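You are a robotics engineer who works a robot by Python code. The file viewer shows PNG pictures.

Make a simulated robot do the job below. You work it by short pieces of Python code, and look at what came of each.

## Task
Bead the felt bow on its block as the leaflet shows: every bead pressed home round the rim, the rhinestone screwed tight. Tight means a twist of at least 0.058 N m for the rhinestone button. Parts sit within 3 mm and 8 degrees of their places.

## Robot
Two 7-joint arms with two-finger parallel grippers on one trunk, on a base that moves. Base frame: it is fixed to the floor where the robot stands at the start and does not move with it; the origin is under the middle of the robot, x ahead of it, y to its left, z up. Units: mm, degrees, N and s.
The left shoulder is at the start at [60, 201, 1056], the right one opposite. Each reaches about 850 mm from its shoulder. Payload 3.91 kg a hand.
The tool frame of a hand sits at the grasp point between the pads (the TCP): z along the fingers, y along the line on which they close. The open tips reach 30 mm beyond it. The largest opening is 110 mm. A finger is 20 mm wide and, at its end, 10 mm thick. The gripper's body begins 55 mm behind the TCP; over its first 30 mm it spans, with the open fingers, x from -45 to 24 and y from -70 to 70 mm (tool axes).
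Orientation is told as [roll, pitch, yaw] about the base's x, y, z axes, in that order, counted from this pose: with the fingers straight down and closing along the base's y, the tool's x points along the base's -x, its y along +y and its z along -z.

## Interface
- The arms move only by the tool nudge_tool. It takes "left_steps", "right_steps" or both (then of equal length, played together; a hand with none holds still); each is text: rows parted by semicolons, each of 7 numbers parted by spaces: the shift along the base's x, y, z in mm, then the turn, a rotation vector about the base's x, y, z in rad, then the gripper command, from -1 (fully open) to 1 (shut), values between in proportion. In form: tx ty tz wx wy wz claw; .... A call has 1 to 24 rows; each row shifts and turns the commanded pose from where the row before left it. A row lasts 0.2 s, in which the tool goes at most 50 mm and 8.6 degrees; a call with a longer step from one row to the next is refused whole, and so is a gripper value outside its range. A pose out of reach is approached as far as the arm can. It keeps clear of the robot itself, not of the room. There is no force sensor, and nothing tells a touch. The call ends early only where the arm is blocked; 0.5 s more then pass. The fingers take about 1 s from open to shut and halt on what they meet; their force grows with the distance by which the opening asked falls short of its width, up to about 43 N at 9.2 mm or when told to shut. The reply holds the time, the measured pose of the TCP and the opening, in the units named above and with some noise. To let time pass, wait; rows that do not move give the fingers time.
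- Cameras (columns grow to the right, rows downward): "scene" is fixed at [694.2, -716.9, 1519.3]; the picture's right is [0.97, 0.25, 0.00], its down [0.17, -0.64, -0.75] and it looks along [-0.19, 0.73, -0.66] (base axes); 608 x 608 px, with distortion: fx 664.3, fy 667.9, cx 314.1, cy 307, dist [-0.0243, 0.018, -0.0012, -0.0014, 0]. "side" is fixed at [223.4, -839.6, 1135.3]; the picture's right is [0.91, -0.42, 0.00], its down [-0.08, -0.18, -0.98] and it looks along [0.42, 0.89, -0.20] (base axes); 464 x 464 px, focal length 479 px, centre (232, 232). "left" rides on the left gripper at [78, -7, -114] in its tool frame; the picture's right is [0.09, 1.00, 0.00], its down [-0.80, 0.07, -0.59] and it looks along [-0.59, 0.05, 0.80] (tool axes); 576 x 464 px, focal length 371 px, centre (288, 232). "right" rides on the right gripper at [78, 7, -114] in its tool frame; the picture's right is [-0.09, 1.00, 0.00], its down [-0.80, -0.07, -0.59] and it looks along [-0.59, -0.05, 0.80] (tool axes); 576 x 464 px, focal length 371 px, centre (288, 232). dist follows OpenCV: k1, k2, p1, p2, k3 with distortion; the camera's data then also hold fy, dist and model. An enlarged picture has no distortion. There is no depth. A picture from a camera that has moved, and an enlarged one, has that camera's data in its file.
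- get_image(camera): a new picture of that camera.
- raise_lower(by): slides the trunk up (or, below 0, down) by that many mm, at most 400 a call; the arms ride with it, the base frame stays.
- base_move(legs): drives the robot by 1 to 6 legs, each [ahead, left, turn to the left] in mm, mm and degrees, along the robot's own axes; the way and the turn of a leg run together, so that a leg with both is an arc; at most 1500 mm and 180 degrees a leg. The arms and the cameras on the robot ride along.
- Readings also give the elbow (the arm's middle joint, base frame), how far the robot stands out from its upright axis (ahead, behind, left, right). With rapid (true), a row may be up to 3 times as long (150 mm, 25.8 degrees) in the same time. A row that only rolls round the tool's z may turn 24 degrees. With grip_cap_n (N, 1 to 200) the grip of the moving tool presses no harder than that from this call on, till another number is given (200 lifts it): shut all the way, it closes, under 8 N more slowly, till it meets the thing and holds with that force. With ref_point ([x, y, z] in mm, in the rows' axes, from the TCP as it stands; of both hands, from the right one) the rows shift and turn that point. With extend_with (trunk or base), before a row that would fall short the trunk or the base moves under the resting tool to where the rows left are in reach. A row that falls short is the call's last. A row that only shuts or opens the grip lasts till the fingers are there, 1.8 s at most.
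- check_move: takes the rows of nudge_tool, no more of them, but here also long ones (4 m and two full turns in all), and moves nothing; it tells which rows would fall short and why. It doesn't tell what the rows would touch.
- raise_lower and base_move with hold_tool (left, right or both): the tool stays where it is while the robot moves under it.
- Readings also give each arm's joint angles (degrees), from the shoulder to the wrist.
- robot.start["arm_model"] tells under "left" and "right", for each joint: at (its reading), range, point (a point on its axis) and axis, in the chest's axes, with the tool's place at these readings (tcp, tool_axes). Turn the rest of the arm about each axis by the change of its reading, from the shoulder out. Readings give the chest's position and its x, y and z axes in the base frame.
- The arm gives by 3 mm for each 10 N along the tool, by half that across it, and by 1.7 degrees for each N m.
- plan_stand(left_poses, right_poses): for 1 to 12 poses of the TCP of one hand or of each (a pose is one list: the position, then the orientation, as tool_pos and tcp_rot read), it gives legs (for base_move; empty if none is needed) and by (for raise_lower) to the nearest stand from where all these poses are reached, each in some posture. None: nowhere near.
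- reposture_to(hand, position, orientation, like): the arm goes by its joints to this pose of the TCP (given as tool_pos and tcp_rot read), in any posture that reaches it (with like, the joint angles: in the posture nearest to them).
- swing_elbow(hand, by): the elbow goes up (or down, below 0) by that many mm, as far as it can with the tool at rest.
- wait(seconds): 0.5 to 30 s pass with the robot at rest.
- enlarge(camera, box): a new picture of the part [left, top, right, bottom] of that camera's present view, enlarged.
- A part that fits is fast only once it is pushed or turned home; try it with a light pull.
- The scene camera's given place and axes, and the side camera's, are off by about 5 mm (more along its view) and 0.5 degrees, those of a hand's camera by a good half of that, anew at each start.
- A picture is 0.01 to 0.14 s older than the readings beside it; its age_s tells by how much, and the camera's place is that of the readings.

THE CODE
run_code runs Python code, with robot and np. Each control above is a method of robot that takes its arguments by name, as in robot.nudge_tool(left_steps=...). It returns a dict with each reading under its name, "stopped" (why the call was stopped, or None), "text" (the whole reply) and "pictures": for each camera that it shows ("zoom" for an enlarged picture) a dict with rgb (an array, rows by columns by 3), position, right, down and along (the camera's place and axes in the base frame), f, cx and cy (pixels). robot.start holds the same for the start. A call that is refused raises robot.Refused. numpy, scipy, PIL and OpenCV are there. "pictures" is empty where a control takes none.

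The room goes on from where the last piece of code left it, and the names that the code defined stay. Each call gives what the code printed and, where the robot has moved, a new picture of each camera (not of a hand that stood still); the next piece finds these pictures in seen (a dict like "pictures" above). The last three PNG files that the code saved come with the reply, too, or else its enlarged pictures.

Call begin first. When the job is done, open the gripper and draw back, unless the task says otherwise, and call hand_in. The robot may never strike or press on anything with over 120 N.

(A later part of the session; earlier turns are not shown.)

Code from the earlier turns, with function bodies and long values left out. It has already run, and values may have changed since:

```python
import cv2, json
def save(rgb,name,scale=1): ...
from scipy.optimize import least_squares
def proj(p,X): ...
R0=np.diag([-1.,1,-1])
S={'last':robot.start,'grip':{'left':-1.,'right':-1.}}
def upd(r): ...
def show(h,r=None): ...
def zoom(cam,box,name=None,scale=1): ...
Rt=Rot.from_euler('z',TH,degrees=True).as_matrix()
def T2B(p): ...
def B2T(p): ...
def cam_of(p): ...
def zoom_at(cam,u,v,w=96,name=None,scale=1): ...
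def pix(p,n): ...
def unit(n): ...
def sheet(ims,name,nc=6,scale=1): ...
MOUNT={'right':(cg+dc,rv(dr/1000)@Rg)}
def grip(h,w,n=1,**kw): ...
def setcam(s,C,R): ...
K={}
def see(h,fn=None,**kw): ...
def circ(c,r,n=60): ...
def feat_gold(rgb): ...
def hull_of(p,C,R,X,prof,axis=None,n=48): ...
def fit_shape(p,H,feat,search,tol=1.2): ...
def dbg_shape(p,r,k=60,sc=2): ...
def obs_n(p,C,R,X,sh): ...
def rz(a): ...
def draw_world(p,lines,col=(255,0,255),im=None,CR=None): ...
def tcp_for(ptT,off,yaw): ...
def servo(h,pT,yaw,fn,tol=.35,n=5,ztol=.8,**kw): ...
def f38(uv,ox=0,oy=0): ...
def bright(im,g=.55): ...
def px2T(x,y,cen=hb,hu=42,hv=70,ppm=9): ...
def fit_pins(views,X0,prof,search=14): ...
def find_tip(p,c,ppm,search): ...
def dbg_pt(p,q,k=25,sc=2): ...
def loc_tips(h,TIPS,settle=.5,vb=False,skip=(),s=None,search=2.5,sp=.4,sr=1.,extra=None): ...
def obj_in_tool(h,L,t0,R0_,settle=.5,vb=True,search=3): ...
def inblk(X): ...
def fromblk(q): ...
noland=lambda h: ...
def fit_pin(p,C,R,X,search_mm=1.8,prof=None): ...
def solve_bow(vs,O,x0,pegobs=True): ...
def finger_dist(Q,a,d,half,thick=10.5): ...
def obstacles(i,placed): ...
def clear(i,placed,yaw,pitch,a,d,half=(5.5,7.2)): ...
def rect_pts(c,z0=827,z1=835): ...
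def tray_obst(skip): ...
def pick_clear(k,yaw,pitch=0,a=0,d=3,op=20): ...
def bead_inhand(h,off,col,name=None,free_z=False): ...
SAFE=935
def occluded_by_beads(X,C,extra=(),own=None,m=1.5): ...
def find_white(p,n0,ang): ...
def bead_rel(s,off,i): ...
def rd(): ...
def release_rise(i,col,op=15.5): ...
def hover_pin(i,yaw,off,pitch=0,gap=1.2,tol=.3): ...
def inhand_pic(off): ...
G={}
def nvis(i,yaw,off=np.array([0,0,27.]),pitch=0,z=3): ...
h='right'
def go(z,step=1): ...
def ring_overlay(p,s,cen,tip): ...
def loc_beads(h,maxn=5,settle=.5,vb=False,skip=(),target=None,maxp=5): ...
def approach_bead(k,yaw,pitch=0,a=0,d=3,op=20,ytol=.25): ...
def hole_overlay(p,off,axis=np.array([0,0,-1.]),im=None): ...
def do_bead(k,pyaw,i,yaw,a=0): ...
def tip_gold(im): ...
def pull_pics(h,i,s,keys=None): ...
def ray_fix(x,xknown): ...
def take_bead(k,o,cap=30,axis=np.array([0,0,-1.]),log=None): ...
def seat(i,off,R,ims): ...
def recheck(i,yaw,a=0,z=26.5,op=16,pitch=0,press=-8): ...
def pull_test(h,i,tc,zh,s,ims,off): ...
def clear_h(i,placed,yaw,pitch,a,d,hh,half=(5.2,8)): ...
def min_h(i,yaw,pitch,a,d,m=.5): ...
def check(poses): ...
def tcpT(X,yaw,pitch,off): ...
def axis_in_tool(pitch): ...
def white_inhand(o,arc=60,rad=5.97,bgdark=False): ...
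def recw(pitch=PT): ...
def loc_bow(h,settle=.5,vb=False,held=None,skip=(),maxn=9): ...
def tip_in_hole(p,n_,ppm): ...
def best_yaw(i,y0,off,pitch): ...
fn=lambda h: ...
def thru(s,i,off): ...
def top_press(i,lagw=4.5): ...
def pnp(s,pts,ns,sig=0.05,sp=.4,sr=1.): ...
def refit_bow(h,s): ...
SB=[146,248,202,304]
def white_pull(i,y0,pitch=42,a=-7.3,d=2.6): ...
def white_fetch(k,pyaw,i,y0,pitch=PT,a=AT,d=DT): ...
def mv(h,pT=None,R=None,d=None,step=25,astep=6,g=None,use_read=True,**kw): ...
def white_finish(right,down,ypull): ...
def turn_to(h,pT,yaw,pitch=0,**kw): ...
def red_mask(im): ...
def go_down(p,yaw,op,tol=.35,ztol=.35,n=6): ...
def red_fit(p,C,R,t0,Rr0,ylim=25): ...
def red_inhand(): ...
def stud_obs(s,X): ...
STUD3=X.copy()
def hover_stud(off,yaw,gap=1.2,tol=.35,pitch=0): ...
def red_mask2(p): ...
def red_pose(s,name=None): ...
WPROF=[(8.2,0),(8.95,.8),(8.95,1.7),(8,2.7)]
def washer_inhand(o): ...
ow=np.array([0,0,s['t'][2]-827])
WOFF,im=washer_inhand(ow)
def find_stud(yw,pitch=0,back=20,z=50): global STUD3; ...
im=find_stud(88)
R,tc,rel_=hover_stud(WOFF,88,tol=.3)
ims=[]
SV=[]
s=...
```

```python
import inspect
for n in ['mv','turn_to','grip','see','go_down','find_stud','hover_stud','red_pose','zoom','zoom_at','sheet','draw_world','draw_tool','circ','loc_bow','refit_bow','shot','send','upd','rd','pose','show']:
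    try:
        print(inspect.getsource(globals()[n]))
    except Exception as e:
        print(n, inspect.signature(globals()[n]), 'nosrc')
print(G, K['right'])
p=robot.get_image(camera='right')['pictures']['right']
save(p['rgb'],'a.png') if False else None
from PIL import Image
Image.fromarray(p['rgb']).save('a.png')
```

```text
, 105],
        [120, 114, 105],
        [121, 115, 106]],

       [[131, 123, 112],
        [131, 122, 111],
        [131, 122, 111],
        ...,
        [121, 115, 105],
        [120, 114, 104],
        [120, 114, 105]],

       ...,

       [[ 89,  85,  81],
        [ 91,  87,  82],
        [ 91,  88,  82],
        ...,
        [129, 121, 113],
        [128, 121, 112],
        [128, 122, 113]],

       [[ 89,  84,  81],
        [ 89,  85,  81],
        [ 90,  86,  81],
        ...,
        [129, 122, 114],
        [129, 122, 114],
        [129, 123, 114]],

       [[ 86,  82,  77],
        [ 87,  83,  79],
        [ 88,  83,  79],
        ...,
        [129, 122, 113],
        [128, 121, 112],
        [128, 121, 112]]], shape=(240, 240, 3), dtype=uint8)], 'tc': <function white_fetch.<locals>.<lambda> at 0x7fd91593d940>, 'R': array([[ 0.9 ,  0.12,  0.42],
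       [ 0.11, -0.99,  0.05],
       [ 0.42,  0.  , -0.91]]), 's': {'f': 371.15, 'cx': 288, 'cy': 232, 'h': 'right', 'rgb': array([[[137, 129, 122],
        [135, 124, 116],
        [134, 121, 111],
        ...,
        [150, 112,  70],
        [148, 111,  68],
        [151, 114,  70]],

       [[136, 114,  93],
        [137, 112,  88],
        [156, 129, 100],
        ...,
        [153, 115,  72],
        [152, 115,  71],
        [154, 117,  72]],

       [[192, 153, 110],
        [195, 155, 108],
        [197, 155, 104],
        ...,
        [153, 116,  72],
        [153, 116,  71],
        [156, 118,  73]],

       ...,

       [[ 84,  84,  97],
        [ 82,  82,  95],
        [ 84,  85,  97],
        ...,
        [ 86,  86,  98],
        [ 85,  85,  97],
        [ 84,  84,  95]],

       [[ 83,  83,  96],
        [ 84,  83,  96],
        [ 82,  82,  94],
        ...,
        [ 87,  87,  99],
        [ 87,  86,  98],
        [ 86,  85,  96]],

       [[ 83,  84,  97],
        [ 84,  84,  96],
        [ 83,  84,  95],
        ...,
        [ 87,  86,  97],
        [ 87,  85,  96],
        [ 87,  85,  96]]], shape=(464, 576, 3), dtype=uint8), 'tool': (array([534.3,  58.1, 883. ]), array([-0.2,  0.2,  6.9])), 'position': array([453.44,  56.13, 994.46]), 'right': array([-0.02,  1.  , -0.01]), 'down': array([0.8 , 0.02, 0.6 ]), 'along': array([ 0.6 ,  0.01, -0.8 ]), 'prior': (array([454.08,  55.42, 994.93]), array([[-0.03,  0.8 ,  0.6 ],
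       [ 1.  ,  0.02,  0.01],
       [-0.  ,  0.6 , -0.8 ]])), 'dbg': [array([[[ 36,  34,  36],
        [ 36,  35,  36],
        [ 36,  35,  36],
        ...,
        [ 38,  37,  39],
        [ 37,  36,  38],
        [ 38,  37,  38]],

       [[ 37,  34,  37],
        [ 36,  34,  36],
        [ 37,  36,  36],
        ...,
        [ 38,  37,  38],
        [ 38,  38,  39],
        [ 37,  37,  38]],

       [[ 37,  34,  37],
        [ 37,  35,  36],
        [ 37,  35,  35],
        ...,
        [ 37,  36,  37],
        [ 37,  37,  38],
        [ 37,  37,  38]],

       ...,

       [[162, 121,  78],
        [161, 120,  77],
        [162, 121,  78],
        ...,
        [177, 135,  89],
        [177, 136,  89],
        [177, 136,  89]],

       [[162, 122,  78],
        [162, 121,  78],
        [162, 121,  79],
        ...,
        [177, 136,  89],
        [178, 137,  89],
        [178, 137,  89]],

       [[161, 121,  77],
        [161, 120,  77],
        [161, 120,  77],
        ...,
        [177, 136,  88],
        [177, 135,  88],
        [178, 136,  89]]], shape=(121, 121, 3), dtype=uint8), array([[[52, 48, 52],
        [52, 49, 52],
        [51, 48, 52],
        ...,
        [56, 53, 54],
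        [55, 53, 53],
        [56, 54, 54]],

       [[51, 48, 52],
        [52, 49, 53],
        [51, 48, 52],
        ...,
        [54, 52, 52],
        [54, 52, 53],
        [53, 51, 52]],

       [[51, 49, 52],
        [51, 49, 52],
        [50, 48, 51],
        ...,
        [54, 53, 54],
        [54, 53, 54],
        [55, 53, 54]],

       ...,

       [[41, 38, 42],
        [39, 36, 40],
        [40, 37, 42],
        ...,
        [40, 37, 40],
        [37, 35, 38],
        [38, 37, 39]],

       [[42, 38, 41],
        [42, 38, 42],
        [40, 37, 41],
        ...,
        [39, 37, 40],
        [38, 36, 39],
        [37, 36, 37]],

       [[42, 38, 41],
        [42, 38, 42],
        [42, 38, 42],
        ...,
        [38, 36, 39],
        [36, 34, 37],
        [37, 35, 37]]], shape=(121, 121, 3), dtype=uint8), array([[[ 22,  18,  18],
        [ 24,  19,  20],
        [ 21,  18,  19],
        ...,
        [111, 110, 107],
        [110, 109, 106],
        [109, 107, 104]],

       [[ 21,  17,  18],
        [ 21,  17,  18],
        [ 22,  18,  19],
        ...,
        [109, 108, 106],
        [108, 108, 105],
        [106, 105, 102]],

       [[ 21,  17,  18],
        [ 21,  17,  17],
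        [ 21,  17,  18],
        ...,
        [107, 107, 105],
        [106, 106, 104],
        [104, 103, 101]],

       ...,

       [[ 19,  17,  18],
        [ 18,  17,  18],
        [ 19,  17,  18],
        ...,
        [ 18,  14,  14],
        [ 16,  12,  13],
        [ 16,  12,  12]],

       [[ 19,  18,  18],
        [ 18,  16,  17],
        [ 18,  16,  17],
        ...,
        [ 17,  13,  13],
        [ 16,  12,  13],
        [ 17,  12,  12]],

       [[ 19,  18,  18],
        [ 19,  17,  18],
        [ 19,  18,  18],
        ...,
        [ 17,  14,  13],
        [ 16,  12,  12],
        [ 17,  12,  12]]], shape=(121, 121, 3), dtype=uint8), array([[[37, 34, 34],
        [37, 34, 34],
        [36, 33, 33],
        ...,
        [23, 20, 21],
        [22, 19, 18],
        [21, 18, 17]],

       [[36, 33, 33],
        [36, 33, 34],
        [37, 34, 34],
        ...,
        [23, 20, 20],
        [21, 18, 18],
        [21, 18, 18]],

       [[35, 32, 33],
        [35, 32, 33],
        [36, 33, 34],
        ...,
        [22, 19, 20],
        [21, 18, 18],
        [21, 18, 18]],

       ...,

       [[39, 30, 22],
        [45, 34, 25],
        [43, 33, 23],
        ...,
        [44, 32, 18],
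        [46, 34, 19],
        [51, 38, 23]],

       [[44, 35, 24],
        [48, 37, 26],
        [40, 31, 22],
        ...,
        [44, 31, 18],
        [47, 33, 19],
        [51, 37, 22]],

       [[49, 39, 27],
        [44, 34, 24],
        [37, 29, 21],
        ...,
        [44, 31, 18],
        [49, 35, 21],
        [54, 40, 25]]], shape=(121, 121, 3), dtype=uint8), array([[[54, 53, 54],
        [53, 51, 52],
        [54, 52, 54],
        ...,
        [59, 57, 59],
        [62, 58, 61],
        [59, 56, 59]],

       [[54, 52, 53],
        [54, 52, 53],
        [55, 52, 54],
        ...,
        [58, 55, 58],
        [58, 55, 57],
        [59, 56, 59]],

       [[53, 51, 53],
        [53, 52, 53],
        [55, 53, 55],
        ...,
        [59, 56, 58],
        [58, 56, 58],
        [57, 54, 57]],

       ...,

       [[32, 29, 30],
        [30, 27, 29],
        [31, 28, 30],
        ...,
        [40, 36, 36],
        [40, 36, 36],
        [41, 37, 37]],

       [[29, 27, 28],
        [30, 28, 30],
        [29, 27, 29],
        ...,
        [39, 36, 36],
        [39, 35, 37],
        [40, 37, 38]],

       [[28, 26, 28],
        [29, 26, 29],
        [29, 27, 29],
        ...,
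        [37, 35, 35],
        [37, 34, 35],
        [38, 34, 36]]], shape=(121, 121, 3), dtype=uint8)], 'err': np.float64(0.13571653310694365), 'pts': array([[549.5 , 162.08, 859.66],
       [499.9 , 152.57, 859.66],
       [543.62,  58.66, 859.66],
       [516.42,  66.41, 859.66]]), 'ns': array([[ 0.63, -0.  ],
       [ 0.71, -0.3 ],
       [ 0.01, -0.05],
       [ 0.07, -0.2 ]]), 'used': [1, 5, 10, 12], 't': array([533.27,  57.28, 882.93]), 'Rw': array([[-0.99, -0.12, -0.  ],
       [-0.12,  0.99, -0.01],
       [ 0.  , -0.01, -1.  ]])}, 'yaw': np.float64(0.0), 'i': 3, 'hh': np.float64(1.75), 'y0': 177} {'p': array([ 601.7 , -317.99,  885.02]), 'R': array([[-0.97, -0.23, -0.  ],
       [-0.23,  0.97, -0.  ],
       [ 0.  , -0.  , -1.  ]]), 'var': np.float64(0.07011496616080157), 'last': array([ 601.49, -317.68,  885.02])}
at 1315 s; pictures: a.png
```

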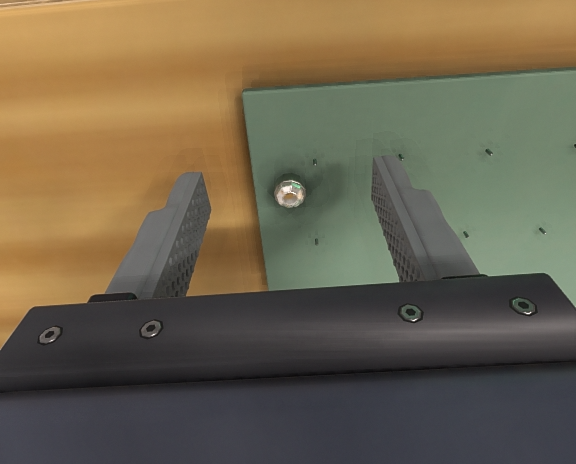

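```python
import inspect
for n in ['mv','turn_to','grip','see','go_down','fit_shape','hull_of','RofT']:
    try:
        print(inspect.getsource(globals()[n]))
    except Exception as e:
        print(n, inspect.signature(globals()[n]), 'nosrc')
print(S['last']['text'])
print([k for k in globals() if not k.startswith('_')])
p=robot.get_image(camera='scene')['pictures']['scene']; save(p['rgb'],'a.png',1.5)
```

```text
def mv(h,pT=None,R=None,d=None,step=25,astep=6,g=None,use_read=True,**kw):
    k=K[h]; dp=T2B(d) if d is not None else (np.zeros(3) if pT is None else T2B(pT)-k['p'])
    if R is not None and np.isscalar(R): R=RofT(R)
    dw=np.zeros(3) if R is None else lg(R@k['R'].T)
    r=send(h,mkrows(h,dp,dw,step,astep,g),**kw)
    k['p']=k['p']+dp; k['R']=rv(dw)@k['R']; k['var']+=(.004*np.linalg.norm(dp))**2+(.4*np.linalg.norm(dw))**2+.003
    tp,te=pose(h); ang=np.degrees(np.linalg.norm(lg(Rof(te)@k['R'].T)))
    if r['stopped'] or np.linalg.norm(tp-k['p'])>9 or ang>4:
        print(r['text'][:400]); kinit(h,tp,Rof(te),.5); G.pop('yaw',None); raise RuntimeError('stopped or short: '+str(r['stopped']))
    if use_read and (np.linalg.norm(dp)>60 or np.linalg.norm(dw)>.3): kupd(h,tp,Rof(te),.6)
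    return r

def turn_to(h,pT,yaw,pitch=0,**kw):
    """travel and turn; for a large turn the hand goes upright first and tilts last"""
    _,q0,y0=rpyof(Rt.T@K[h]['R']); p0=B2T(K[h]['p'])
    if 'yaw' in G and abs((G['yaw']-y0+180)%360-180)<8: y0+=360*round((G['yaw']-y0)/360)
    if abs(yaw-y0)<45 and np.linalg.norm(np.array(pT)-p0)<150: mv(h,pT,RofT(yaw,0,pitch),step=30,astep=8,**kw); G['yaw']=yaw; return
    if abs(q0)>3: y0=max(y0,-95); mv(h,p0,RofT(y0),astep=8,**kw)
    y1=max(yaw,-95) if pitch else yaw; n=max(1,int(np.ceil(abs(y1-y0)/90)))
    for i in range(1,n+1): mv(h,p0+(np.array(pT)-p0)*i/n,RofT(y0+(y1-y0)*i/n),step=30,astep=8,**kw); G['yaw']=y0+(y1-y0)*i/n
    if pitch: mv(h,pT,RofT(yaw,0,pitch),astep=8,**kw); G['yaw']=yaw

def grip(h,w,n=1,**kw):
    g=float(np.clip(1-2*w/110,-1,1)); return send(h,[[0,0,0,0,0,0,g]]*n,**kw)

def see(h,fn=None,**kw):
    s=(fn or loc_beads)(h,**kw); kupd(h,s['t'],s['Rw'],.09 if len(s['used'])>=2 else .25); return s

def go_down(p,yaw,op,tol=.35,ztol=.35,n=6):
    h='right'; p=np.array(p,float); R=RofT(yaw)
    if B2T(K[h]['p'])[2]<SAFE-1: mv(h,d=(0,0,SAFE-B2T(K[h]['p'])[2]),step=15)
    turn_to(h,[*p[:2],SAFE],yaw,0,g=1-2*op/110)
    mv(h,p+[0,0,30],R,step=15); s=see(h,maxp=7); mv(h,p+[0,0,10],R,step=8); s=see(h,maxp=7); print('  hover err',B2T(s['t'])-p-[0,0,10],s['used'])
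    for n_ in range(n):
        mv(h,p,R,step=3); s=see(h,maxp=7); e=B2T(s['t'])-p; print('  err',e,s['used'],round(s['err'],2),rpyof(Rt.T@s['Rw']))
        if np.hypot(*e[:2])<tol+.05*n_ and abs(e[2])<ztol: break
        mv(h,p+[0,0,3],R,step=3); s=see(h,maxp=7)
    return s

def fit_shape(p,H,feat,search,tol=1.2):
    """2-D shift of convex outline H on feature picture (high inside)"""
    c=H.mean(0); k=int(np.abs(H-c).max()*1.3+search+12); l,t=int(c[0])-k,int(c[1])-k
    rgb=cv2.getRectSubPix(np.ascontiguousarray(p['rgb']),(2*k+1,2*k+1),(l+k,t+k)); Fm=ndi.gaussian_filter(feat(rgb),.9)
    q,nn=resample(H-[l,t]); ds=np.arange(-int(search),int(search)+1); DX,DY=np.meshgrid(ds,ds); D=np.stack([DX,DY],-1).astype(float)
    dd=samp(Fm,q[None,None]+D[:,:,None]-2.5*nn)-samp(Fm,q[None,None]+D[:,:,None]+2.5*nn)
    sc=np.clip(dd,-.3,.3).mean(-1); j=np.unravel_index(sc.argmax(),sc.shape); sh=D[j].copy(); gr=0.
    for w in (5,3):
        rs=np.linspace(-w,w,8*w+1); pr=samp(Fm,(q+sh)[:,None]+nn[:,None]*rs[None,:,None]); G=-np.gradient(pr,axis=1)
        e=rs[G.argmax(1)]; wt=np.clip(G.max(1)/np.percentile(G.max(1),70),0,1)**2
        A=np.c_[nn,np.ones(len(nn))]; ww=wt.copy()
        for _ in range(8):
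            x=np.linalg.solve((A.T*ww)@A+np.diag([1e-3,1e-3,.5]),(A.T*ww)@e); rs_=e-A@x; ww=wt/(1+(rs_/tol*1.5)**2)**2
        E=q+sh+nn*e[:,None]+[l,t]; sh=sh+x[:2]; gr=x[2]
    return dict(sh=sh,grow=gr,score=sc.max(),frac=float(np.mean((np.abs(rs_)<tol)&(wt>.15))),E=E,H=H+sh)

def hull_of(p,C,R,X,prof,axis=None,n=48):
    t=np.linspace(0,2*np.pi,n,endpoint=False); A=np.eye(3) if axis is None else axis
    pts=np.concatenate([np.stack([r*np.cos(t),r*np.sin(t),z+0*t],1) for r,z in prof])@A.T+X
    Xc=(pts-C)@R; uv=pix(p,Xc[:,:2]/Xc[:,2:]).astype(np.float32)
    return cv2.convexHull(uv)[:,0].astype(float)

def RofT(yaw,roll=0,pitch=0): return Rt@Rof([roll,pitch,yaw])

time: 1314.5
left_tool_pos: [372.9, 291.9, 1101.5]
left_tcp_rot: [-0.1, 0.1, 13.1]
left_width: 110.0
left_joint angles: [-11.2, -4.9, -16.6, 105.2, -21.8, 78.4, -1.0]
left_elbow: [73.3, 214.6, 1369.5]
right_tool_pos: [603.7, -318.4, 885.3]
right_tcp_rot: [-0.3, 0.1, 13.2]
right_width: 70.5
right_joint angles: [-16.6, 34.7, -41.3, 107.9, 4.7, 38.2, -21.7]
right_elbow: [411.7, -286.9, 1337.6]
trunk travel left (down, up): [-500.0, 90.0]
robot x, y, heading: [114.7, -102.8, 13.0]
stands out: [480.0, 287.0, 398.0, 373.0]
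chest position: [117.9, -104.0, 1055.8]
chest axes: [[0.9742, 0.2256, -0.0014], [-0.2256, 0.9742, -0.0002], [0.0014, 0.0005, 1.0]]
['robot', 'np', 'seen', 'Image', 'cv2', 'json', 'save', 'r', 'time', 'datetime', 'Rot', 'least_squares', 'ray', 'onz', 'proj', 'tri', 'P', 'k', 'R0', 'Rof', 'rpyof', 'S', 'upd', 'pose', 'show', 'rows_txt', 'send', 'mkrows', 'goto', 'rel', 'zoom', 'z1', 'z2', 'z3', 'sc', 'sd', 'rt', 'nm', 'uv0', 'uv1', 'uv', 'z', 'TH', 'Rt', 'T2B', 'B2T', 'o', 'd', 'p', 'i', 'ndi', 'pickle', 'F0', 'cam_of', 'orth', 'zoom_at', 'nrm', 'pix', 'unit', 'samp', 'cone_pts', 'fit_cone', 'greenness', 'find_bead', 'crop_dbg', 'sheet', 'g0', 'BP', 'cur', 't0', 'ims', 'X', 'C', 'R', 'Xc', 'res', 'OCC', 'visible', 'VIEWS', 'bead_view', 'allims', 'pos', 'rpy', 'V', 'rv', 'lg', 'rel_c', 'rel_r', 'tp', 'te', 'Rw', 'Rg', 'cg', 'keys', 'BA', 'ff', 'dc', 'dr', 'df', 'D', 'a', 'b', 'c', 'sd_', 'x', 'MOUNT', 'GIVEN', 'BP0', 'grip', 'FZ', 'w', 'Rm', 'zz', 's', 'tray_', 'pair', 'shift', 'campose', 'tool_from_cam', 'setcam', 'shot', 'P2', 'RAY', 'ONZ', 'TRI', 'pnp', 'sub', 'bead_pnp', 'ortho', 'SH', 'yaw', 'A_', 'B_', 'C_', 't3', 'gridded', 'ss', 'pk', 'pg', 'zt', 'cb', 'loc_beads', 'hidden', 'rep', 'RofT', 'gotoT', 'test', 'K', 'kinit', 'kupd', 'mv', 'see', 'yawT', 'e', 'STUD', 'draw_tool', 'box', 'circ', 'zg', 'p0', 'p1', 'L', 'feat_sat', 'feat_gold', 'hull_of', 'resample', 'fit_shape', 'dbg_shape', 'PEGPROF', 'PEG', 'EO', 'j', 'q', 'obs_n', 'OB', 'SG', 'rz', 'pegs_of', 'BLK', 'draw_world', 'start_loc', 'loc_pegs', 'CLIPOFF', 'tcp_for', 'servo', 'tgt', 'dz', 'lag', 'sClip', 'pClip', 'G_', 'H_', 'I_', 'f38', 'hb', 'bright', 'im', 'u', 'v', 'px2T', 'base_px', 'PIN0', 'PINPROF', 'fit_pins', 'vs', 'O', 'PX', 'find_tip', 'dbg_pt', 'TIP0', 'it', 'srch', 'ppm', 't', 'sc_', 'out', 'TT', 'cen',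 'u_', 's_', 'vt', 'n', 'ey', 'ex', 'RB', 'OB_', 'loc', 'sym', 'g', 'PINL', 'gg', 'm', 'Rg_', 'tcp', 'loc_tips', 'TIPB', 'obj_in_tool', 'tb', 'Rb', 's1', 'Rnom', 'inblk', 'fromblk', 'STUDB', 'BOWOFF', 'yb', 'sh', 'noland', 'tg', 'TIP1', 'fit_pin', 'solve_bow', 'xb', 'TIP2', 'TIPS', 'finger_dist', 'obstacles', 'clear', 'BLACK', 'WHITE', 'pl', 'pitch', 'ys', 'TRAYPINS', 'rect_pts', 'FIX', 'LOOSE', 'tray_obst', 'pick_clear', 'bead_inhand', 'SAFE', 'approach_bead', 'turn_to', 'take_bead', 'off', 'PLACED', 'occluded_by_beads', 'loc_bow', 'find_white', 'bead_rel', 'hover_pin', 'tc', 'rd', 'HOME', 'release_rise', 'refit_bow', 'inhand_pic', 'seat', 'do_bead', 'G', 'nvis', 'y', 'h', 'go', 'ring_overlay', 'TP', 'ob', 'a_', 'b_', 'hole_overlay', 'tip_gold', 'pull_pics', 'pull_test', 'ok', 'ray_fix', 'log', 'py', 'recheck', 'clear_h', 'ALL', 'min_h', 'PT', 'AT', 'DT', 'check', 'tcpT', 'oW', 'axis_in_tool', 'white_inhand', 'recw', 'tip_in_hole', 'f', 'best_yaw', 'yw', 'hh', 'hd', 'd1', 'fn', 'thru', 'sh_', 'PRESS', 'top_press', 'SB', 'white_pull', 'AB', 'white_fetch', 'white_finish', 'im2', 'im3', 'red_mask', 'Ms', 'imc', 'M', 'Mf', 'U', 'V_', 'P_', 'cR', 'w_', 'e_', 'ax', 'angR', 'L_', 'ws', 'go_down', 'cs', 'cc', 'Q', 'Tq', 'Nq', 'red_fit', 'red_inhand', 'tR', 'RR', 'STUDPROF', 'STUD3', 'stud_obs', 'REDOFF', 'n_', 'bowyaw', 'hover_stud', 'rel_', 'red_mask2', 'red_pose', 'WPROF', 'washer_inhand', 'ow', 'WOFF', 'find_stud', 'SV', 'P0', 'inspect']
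at 1315 s; pictures: a.png
```

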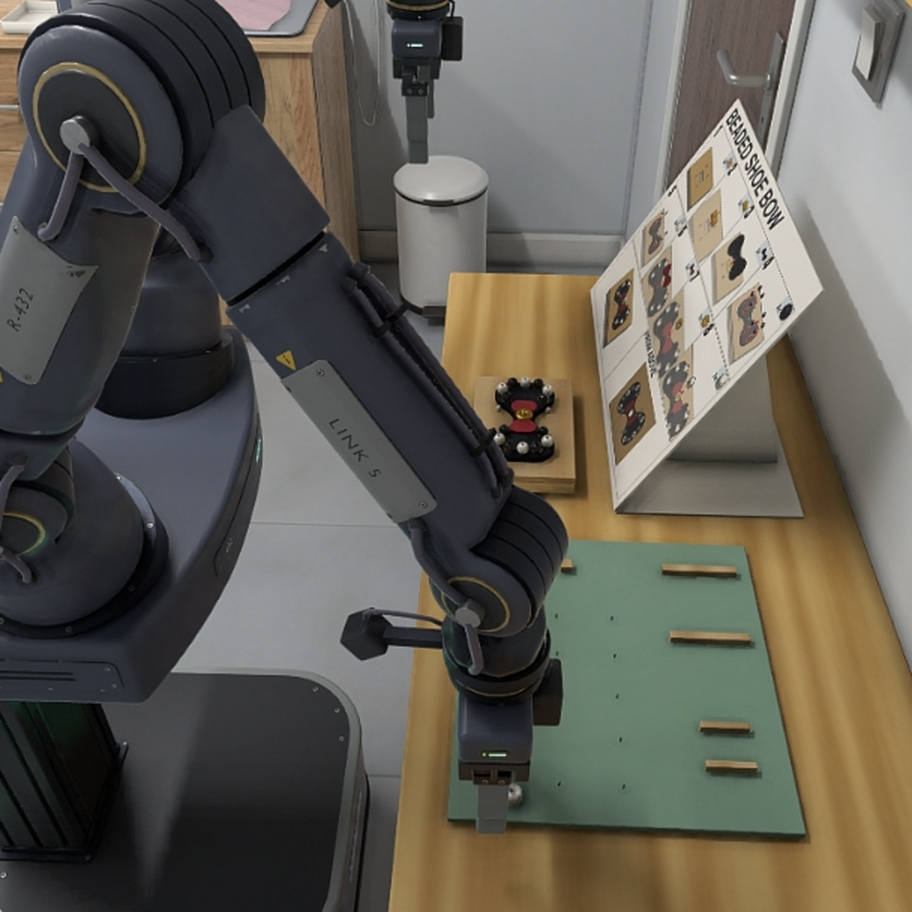

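```python
print(WPROF)
ST=np.array([531.3,-444.5,827.])
s=go_down([ST[0],ST[1],860.2],-43,24)
p=zoom_at('right',288,185,96)
C,R=cam_of(s)
ring=lambda c,r,z,a0=0,n=12:[(c[0]+r*np.cos(t),c[1]+r*np.sin(t),z) for t in np.radians(a0)+np.linspace(0,2*np.pi,n+1)]
im=draw_world(p,[circ([ST[0],ST[1],827],8),circ([ST[0],ST[1],835],8),circ([ST[0],ST[1],840.5],4)],CR=(C,R))
sheet([p['rgb'],im],'a.png',2,1.5)
zoom('scene',[300,490,380,570],'b.png')
```

```text
[(8.2, 0), (8.95, 0.8), (8.95, 1.7), (8, 2.7)]
  hover err [-0.52  0.37 -0.84] [3, 4, 7, 12, 13]
  err [0.25 0.05 0.55] [3, 4, 7, 12] 0.03 [  0.07  -0.02 -43.03]
  err [ 0.01 -0.33  0.2 ] [3, 4, 7, 12] 0.02 [  0.06  -0.03 -43.04]
at 1325 s; pictures: scene, right, side, a.png, b.png
```

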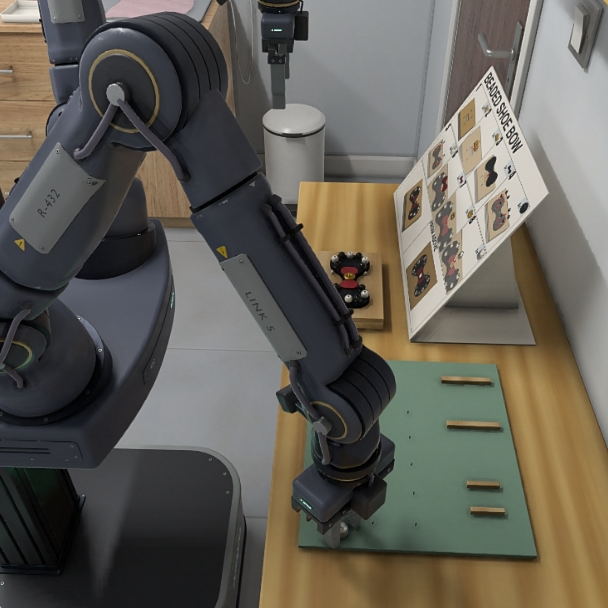

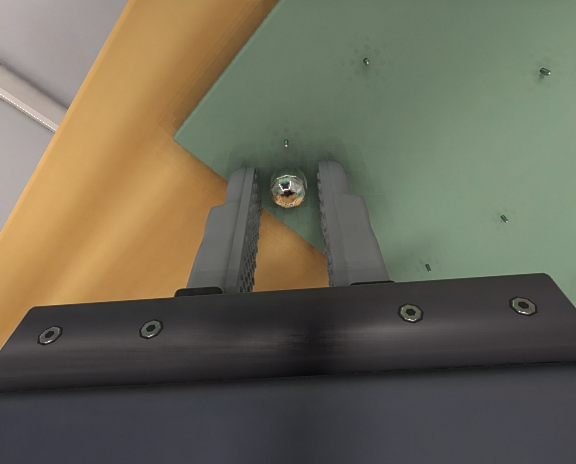

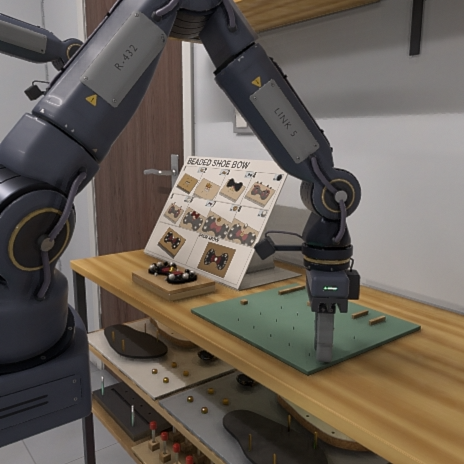

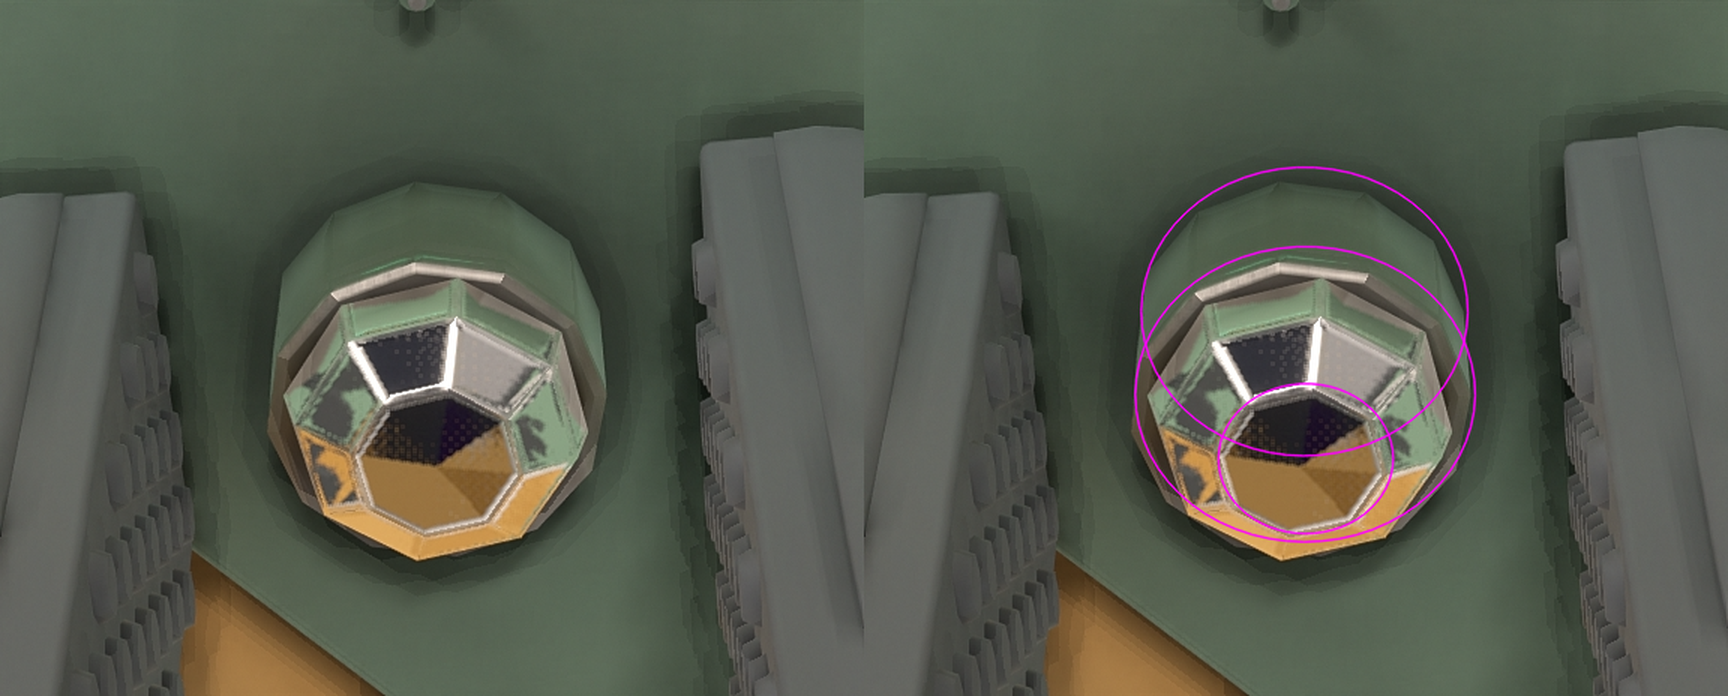

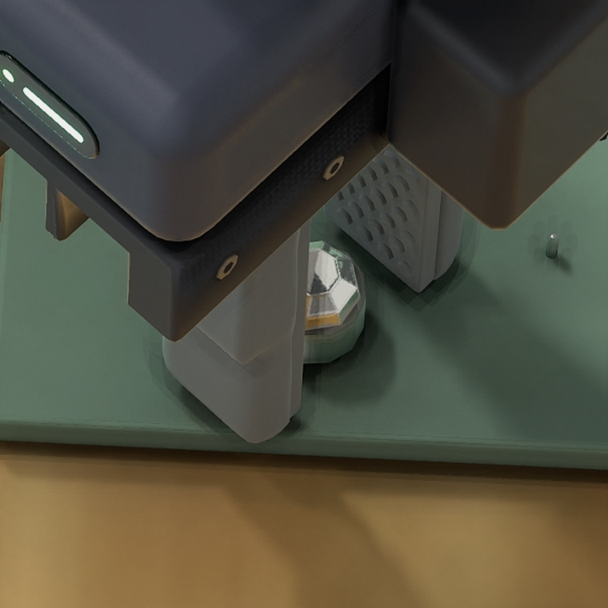

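```python
pS=p; CS,RS=C,R
bot=np.array([(332,214),(418,182),(502,192),(570,238)])/1.5
top=np.array([(268,432),(278,355),(330,293),(415,260),(505,273),(575,323)])/1.5
def prj(X):
    Xc=(np.array(X,float)@Rt.T-CS)@RS; return pix(pS,Xc[:,:2]/Xc[:,2:])
def model(x):
    cu,cv_,r,a,z1=x
    P=lambda ks,z,r:[(cu+r*np.cos(np.radians(a+30*k)),cv_+r*np.sin(np.radians(a+30*k)),z) for k in ks]
    return P
for sg in (1,-1):
    def res(x):
        P=model(x); return np.r_[(prj(P(sg*np.array([-1,0,1,2]),827.4,x[2]))-bot).ravel(),(prj(P(sg*np.array([-3,-2,-1,0,1,2]),x[4],x[2]))-top).ravel()]
    o=least_squares(res,[531.3,-444.5,8,137,835]); print(sg,o.x,np.abs(o.fun).max())
    if np.abs(o.fun).max()<8: XS=o.x
cu,cv_=XS[:2]
from scipy.optimize import minimize_scalar
for nm_,pt in [('apex',(438,464))]:
    f_=lambda z: np.linalg.norm(prj([(cu,cv_,z)])[0]-np.array(pt)/1.5); o=minimize_scalar(f_,bounds=(830,850),method='bounded'); print(nm_,o.x,o.fun)
for nm_,pts in [('mid',[(351,345),(457,319),(553,371),(570,462),(524,535),(419,560),(324,515),(298,428)]),('top',[(386,403),(447,388),(505,413),(521,474),(492,522),(428,534),(371,507),(357,455)])]:
    for sg in (1,-1):
        res=lambda x:(prj([(cu+x[0]*np.cos(np.radians(x[1]+sg*45*k)),cv_+x[0]*np.sin(np.radians(x[1]+sg*45*k)),x[2]) for k in range(-1,7)])-np.array(pts)/1.5).ravel()
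        o=least_squares(res,[5,130,838]); print(nm_,sg,o.x,np.abs(o.fun).max())
print(B2T(s['t']))
```

```text
1 [ 523.02 -438.4    -5.74  150.11  839.26] 96.89691967914666
-1 [ 531.58 -445.05    8.07  138.89  835.39] 2.0006682362239303
apex 839.9499473961995 0.3071315412248807
mid 1 [ -0.98 139.94 838.01] 94.05758543840344
mid -1 [  6.51 123.57 838.12] 3.8258589643082814
top 1 [ -0.53 137.35 839.78] 55.932261566974034
top -1 [  3.93 124.72 839.82] 2.9020249066505244
[ 531.31 -444.83  860.4 ]
at 1325 s; pictures: none, as the robot has not moved
```

```python
ST=np.array([531.6,-445.05,827.])
mv(h,[ST[0],ST[1],864.5],-56,step=3,astep=5); G['yaw']=-56; s=see(h,maxp=7)
mv(h,[ST[0],ST[1],861.7],-56,step=3); s=see(h,maxp=7); print(B2T(s['t']),s['used'])
grip(h,0,2,grip_cap_n=6); upd(robot.wait(seconds=1)); show(h)
s=see(h,maxp=7); print('gripped',B2T(s['t']),'cmd',B2T(K[h]['p']))
ims=[zoom_at('right',288,185,96)['rgb']]
z0=B2T(K[h]['p'])[2]; za=B2T(s['t'])[2]
for i in range(5):
    mv(h,d=(0,0,-1.2),step=1.2,use_read=False); s=loc_beads(h,maxp=7); t=B2T(s['t']); zc=B2T(K[h]['p'])[2]
    print('cmd z %.2f  seen %.2f  lag %.2f'%(zc,t[2],t[2]-zc),t[:2],s['used'],S['last']['right_width'])
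    ims.append(zoom_at('right',288,185,96)['rgb'])
    if t[2]<859.3: break
sheet(ims,'a.png',3)
```

```text
[ 531.66 -444.48  862.29] [3, 4, 12, 13]
right t 1330.6 [618.8, -314.5, 862.1] [0.2, 0.0, -43.2] w 15.3 stopped: None
gripped [ 531.91 -444.42  861.77] cmd [ 531.67 -444.82  861.82]
cmd z 860.62  seen 861.12  lag 0.49 [ 531.75 -444.73] [3, 4, 8, 12, 13] 15.3
cmd z 859.42  seen 861.10  lag 1.67 [ 531.73 -444.71] [3, 4, 8, 12, 13] 15.3
cmd z 858.22  seen 860.22  lag 2.00 [ 531.73 -444.7 ] [3, 4, 8, 12, 13] 15.3
cmd z 857.02  seen 858.49  lag 1.47 [ 531.76 -444.73] [3, 4, 8, 12, 13] 15.3
at 1335 s; pictures: scene, right, side, a.png
```

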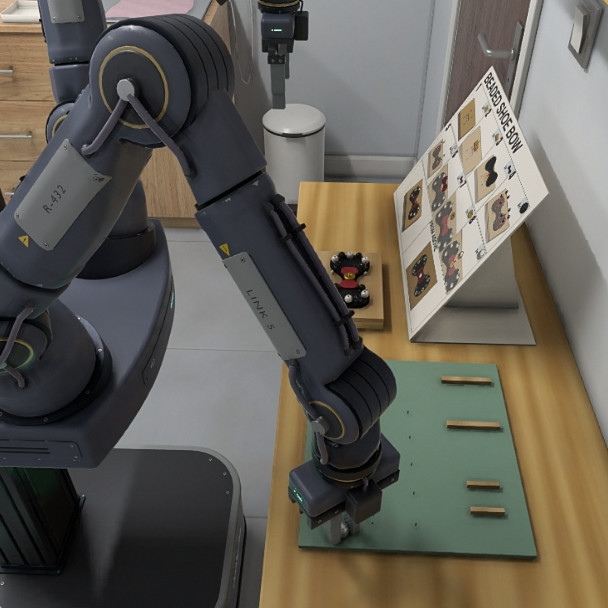

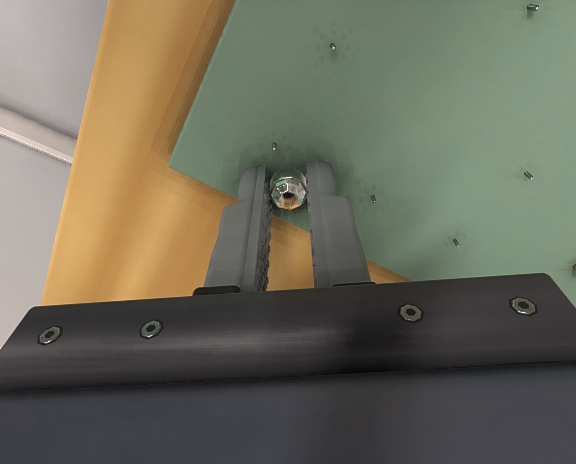

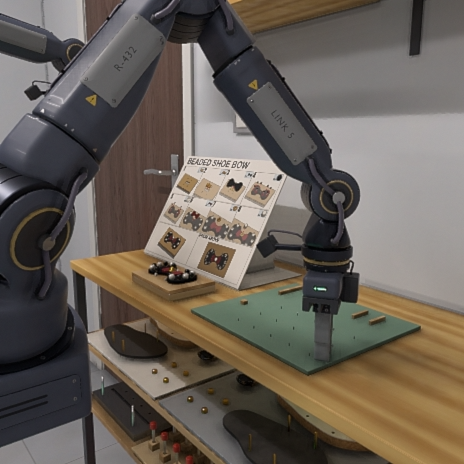

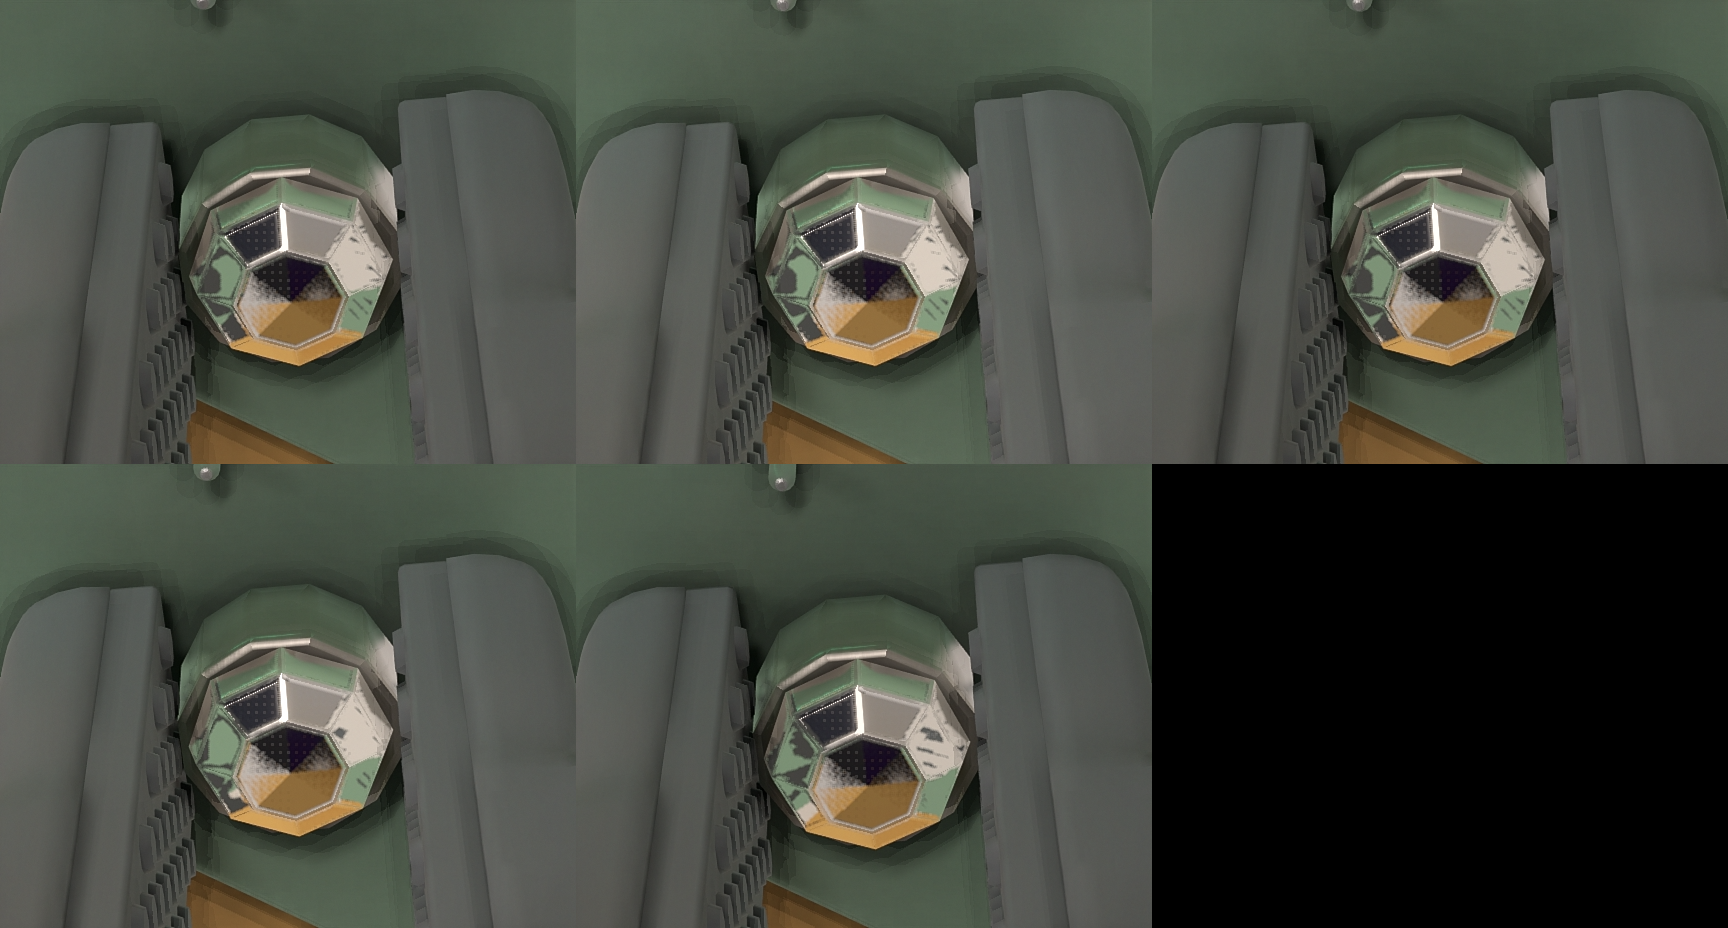

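```python
mv(h,d=(0,0,1.5),step=1.5,use_read=False)
grip(h,22,2); upd(robot.wait(seconds=.5))
mv(h,[ST[0],ST[1],863.5],-56,step=3); s=see(h,maxp=7); mv(h,[ST[0],ST[1],863.5],-56,step=3); s=see(h,maxp=7)
for n_ in range(5):
    mv(h,[ST[0],ST[1],860.1],-56,step=3); s=see(h,maxp=7); e=B2T(s['t'])-[ST[0],ST[1],860.1]; print(e,s['used'])
    if np.hypot(*e[:2])<.35 and abs(e[2])<.45: break
    mv(h,[ST[0],ST[1],863.1],-56,step=3); s=see(h,maxp=7)
s_a=s; p_a=zoom_at('right',288,185,96)
grip(h,0,2,grip_cap_n=12); upd(robot.wait(seconds=1)); show(h)
s_b=see(h,maxp=7); p_b=zoom_at('right',288,185,96); print('gripped',B2T(s_b['t']),'cmd',B2T(K[h]['p']))
def stone_lines(c,a=138.9,ao=124.):
    rg=lambda r,z,a0,n:[(c[0]+r*np.cos(t),c[1]+r*np.sin(t),c[2]+z) for t in np.radians(a0)+np.linspace(0,2*np.pi,n+1)]
    return [rg(8.07,.4,a,12),rg(8.07,8.39,a,12),rg(3.93,12.82,ao,8),[(c[0]-.5,c[1],c[2]+12.95),(c[0]+.5,c[1],c[2]+12.95)],[(c[0],c[1]-.5,c[2]+12.95),(c[0],c[1]+.5,c[2]+12.95)]]
sheet([p_a['rgb'],draw_world(p_a,stone_lines(ST),CR=cam_of(s_a)),p_b['rgb'],draw_world(p_b,stone_lines(ST),CR=cam_of(s_b))],'a.png',2,1.5)
for s in (s_a,s_b): print('stone in tool',s['Rw'].T@(T2B(ST)-s['t']))
```

```text
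[-0.06  0.48  0.18] [3, 4, 8, 12, 13]
[-0.39  0.1  -0.19] [3, 4, 8, 12, 13]
[-0.61  0.51 -0.15] [3, 4, 7, 8, 12, 13]
[-0.49  0.5   0.01] [3, 4, 8, 12, 13]
[ 0.37  0.39 -0.25] [3, 4, 8, 12, 13]
right t 1352.9 [618.6, -315.4, 862.6] [0.0, 0.4, -43.0] w 15.0 stopped: None
gripped [ 531.8  -444.91  863.01] cmd [ 531.67 -444.93  863.  ]
stone in tool [-0.31 -0.53 35.5 ]
stone in tool [-0.24 -0.3  36.01]
at 1353 s; pictures: scene, right, side, a.png
```

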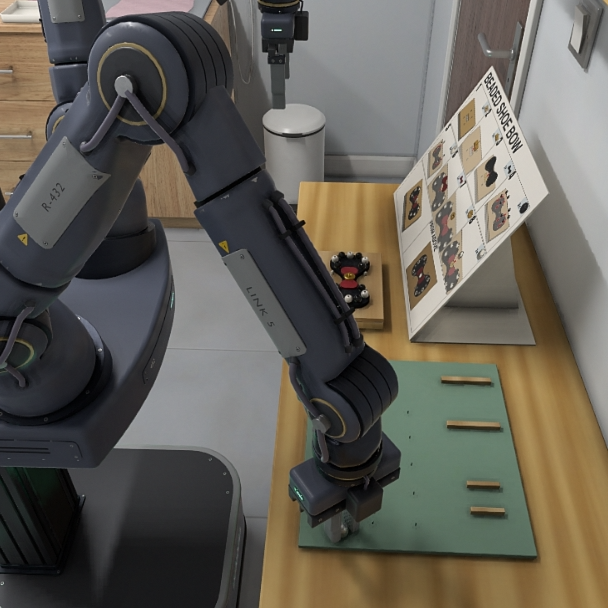

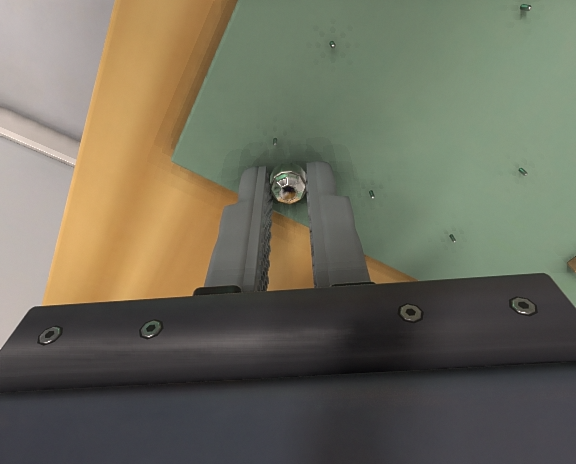

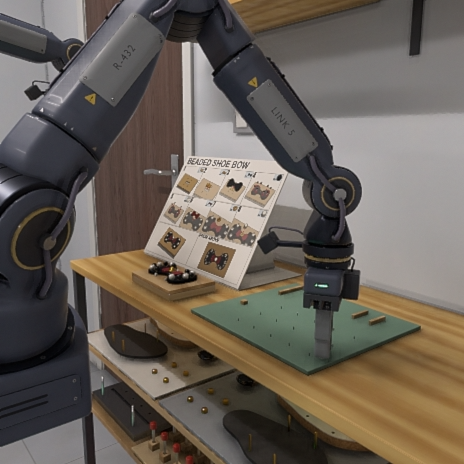

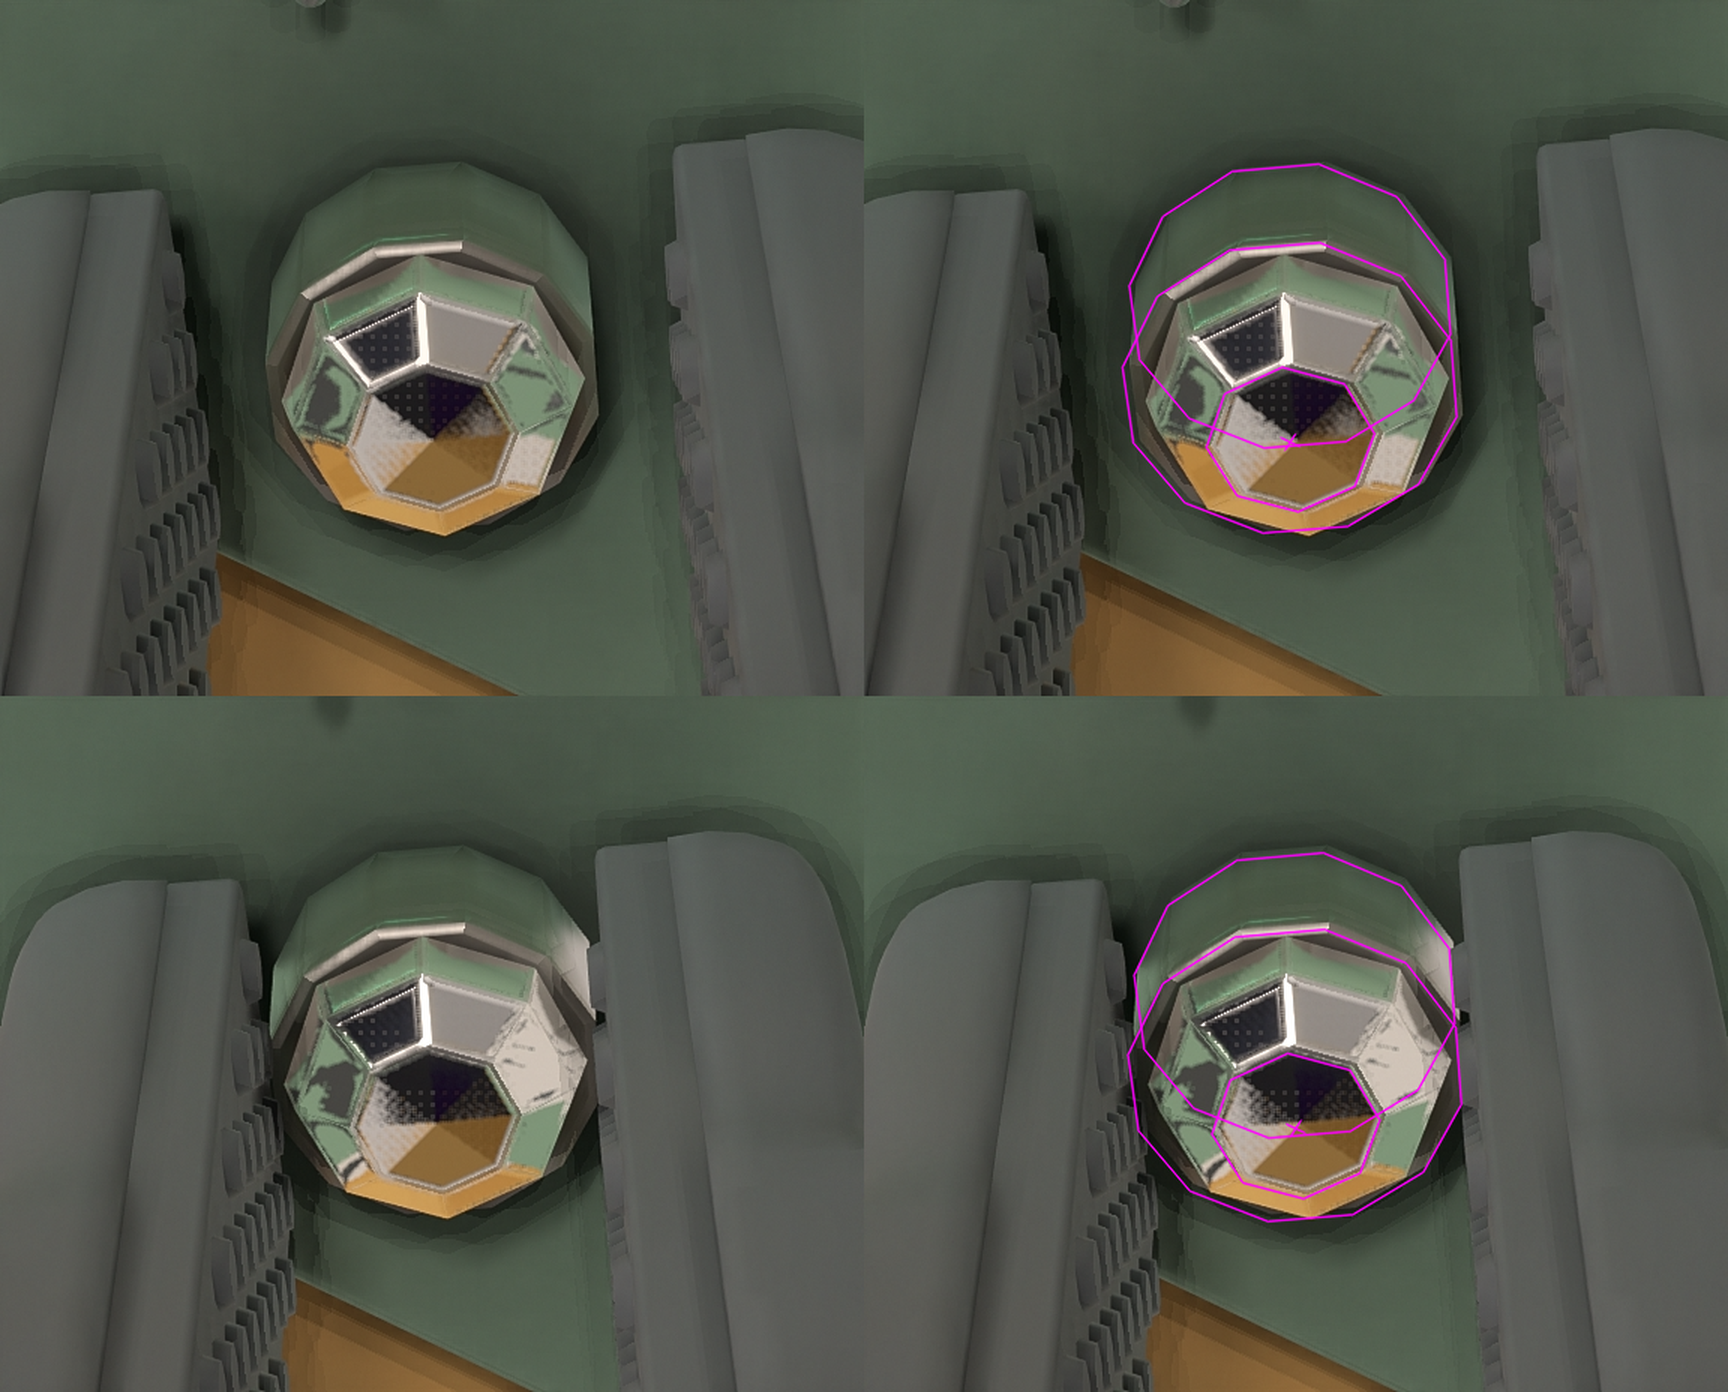

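```python
grip(h,22,2); upd(robot.wait(seconds=.5)); s=see(h,maxp=7)
for n_ in range(4):
    mv(h,[ST[0],ST[1],860.1],-56,step=3); s=see(h,maxp=7); o=s['Rw'].T@(T2B(ST)-s['t']); print(o,s['used'])
    if (abs(o[0]-.1)<.3 and abs(o[2]-33.1)<.6) or n_==3: break
    mv(h,[ST[0],ST[1],863.1],-56,step=3); s=see(h,maxp=7)
s_a=s; p_a=zoom_at('right',288,185,96)
grip(h,0,2,grip_cap_n=12); upd(robot.wait(seconds=1)); show(h)
s_b=see(h,maxp=7); p_b=zoom_at('right',288,185,96); print('gripped',B2T(s_b['t']),'cmd',B2T(K[h]['p']))
sheet([p_a['rgb'],draw_world(p_a,stone_lines(ST),CR=cam_of(s_a)),p_b['rgb'],draw_world(p_b,stone_lines(ST),CR=cam_of(s_b))],'a.png',2,1.5)
for s in (s_a,s_b): print('stone in tool',s['Rw'].T@(T2B(ST)-s['t']))
```

```text
[-0.28 -0.12 32.76] [3, 4, 12, 13]
[-0.24 -0.08 33.15] [3, 4, 12, 13]
[-0.1   0.45 33.44] [3, 4, 8, 12, 13]
right t 1367.3 [617.9, -314.8, 859.5] [-0.2, 0.1, -43.0] w 15.2 stopped: None
gripped [ 531.56 -445.65  860.23] cmd [ 531.53 -445.16  860.17]
stone in tool [-0.1   0.45 33.44]
stone in tool [ 0.39  0.49 33.23]
at 1368 s; pictures: scene, side, a.png
```

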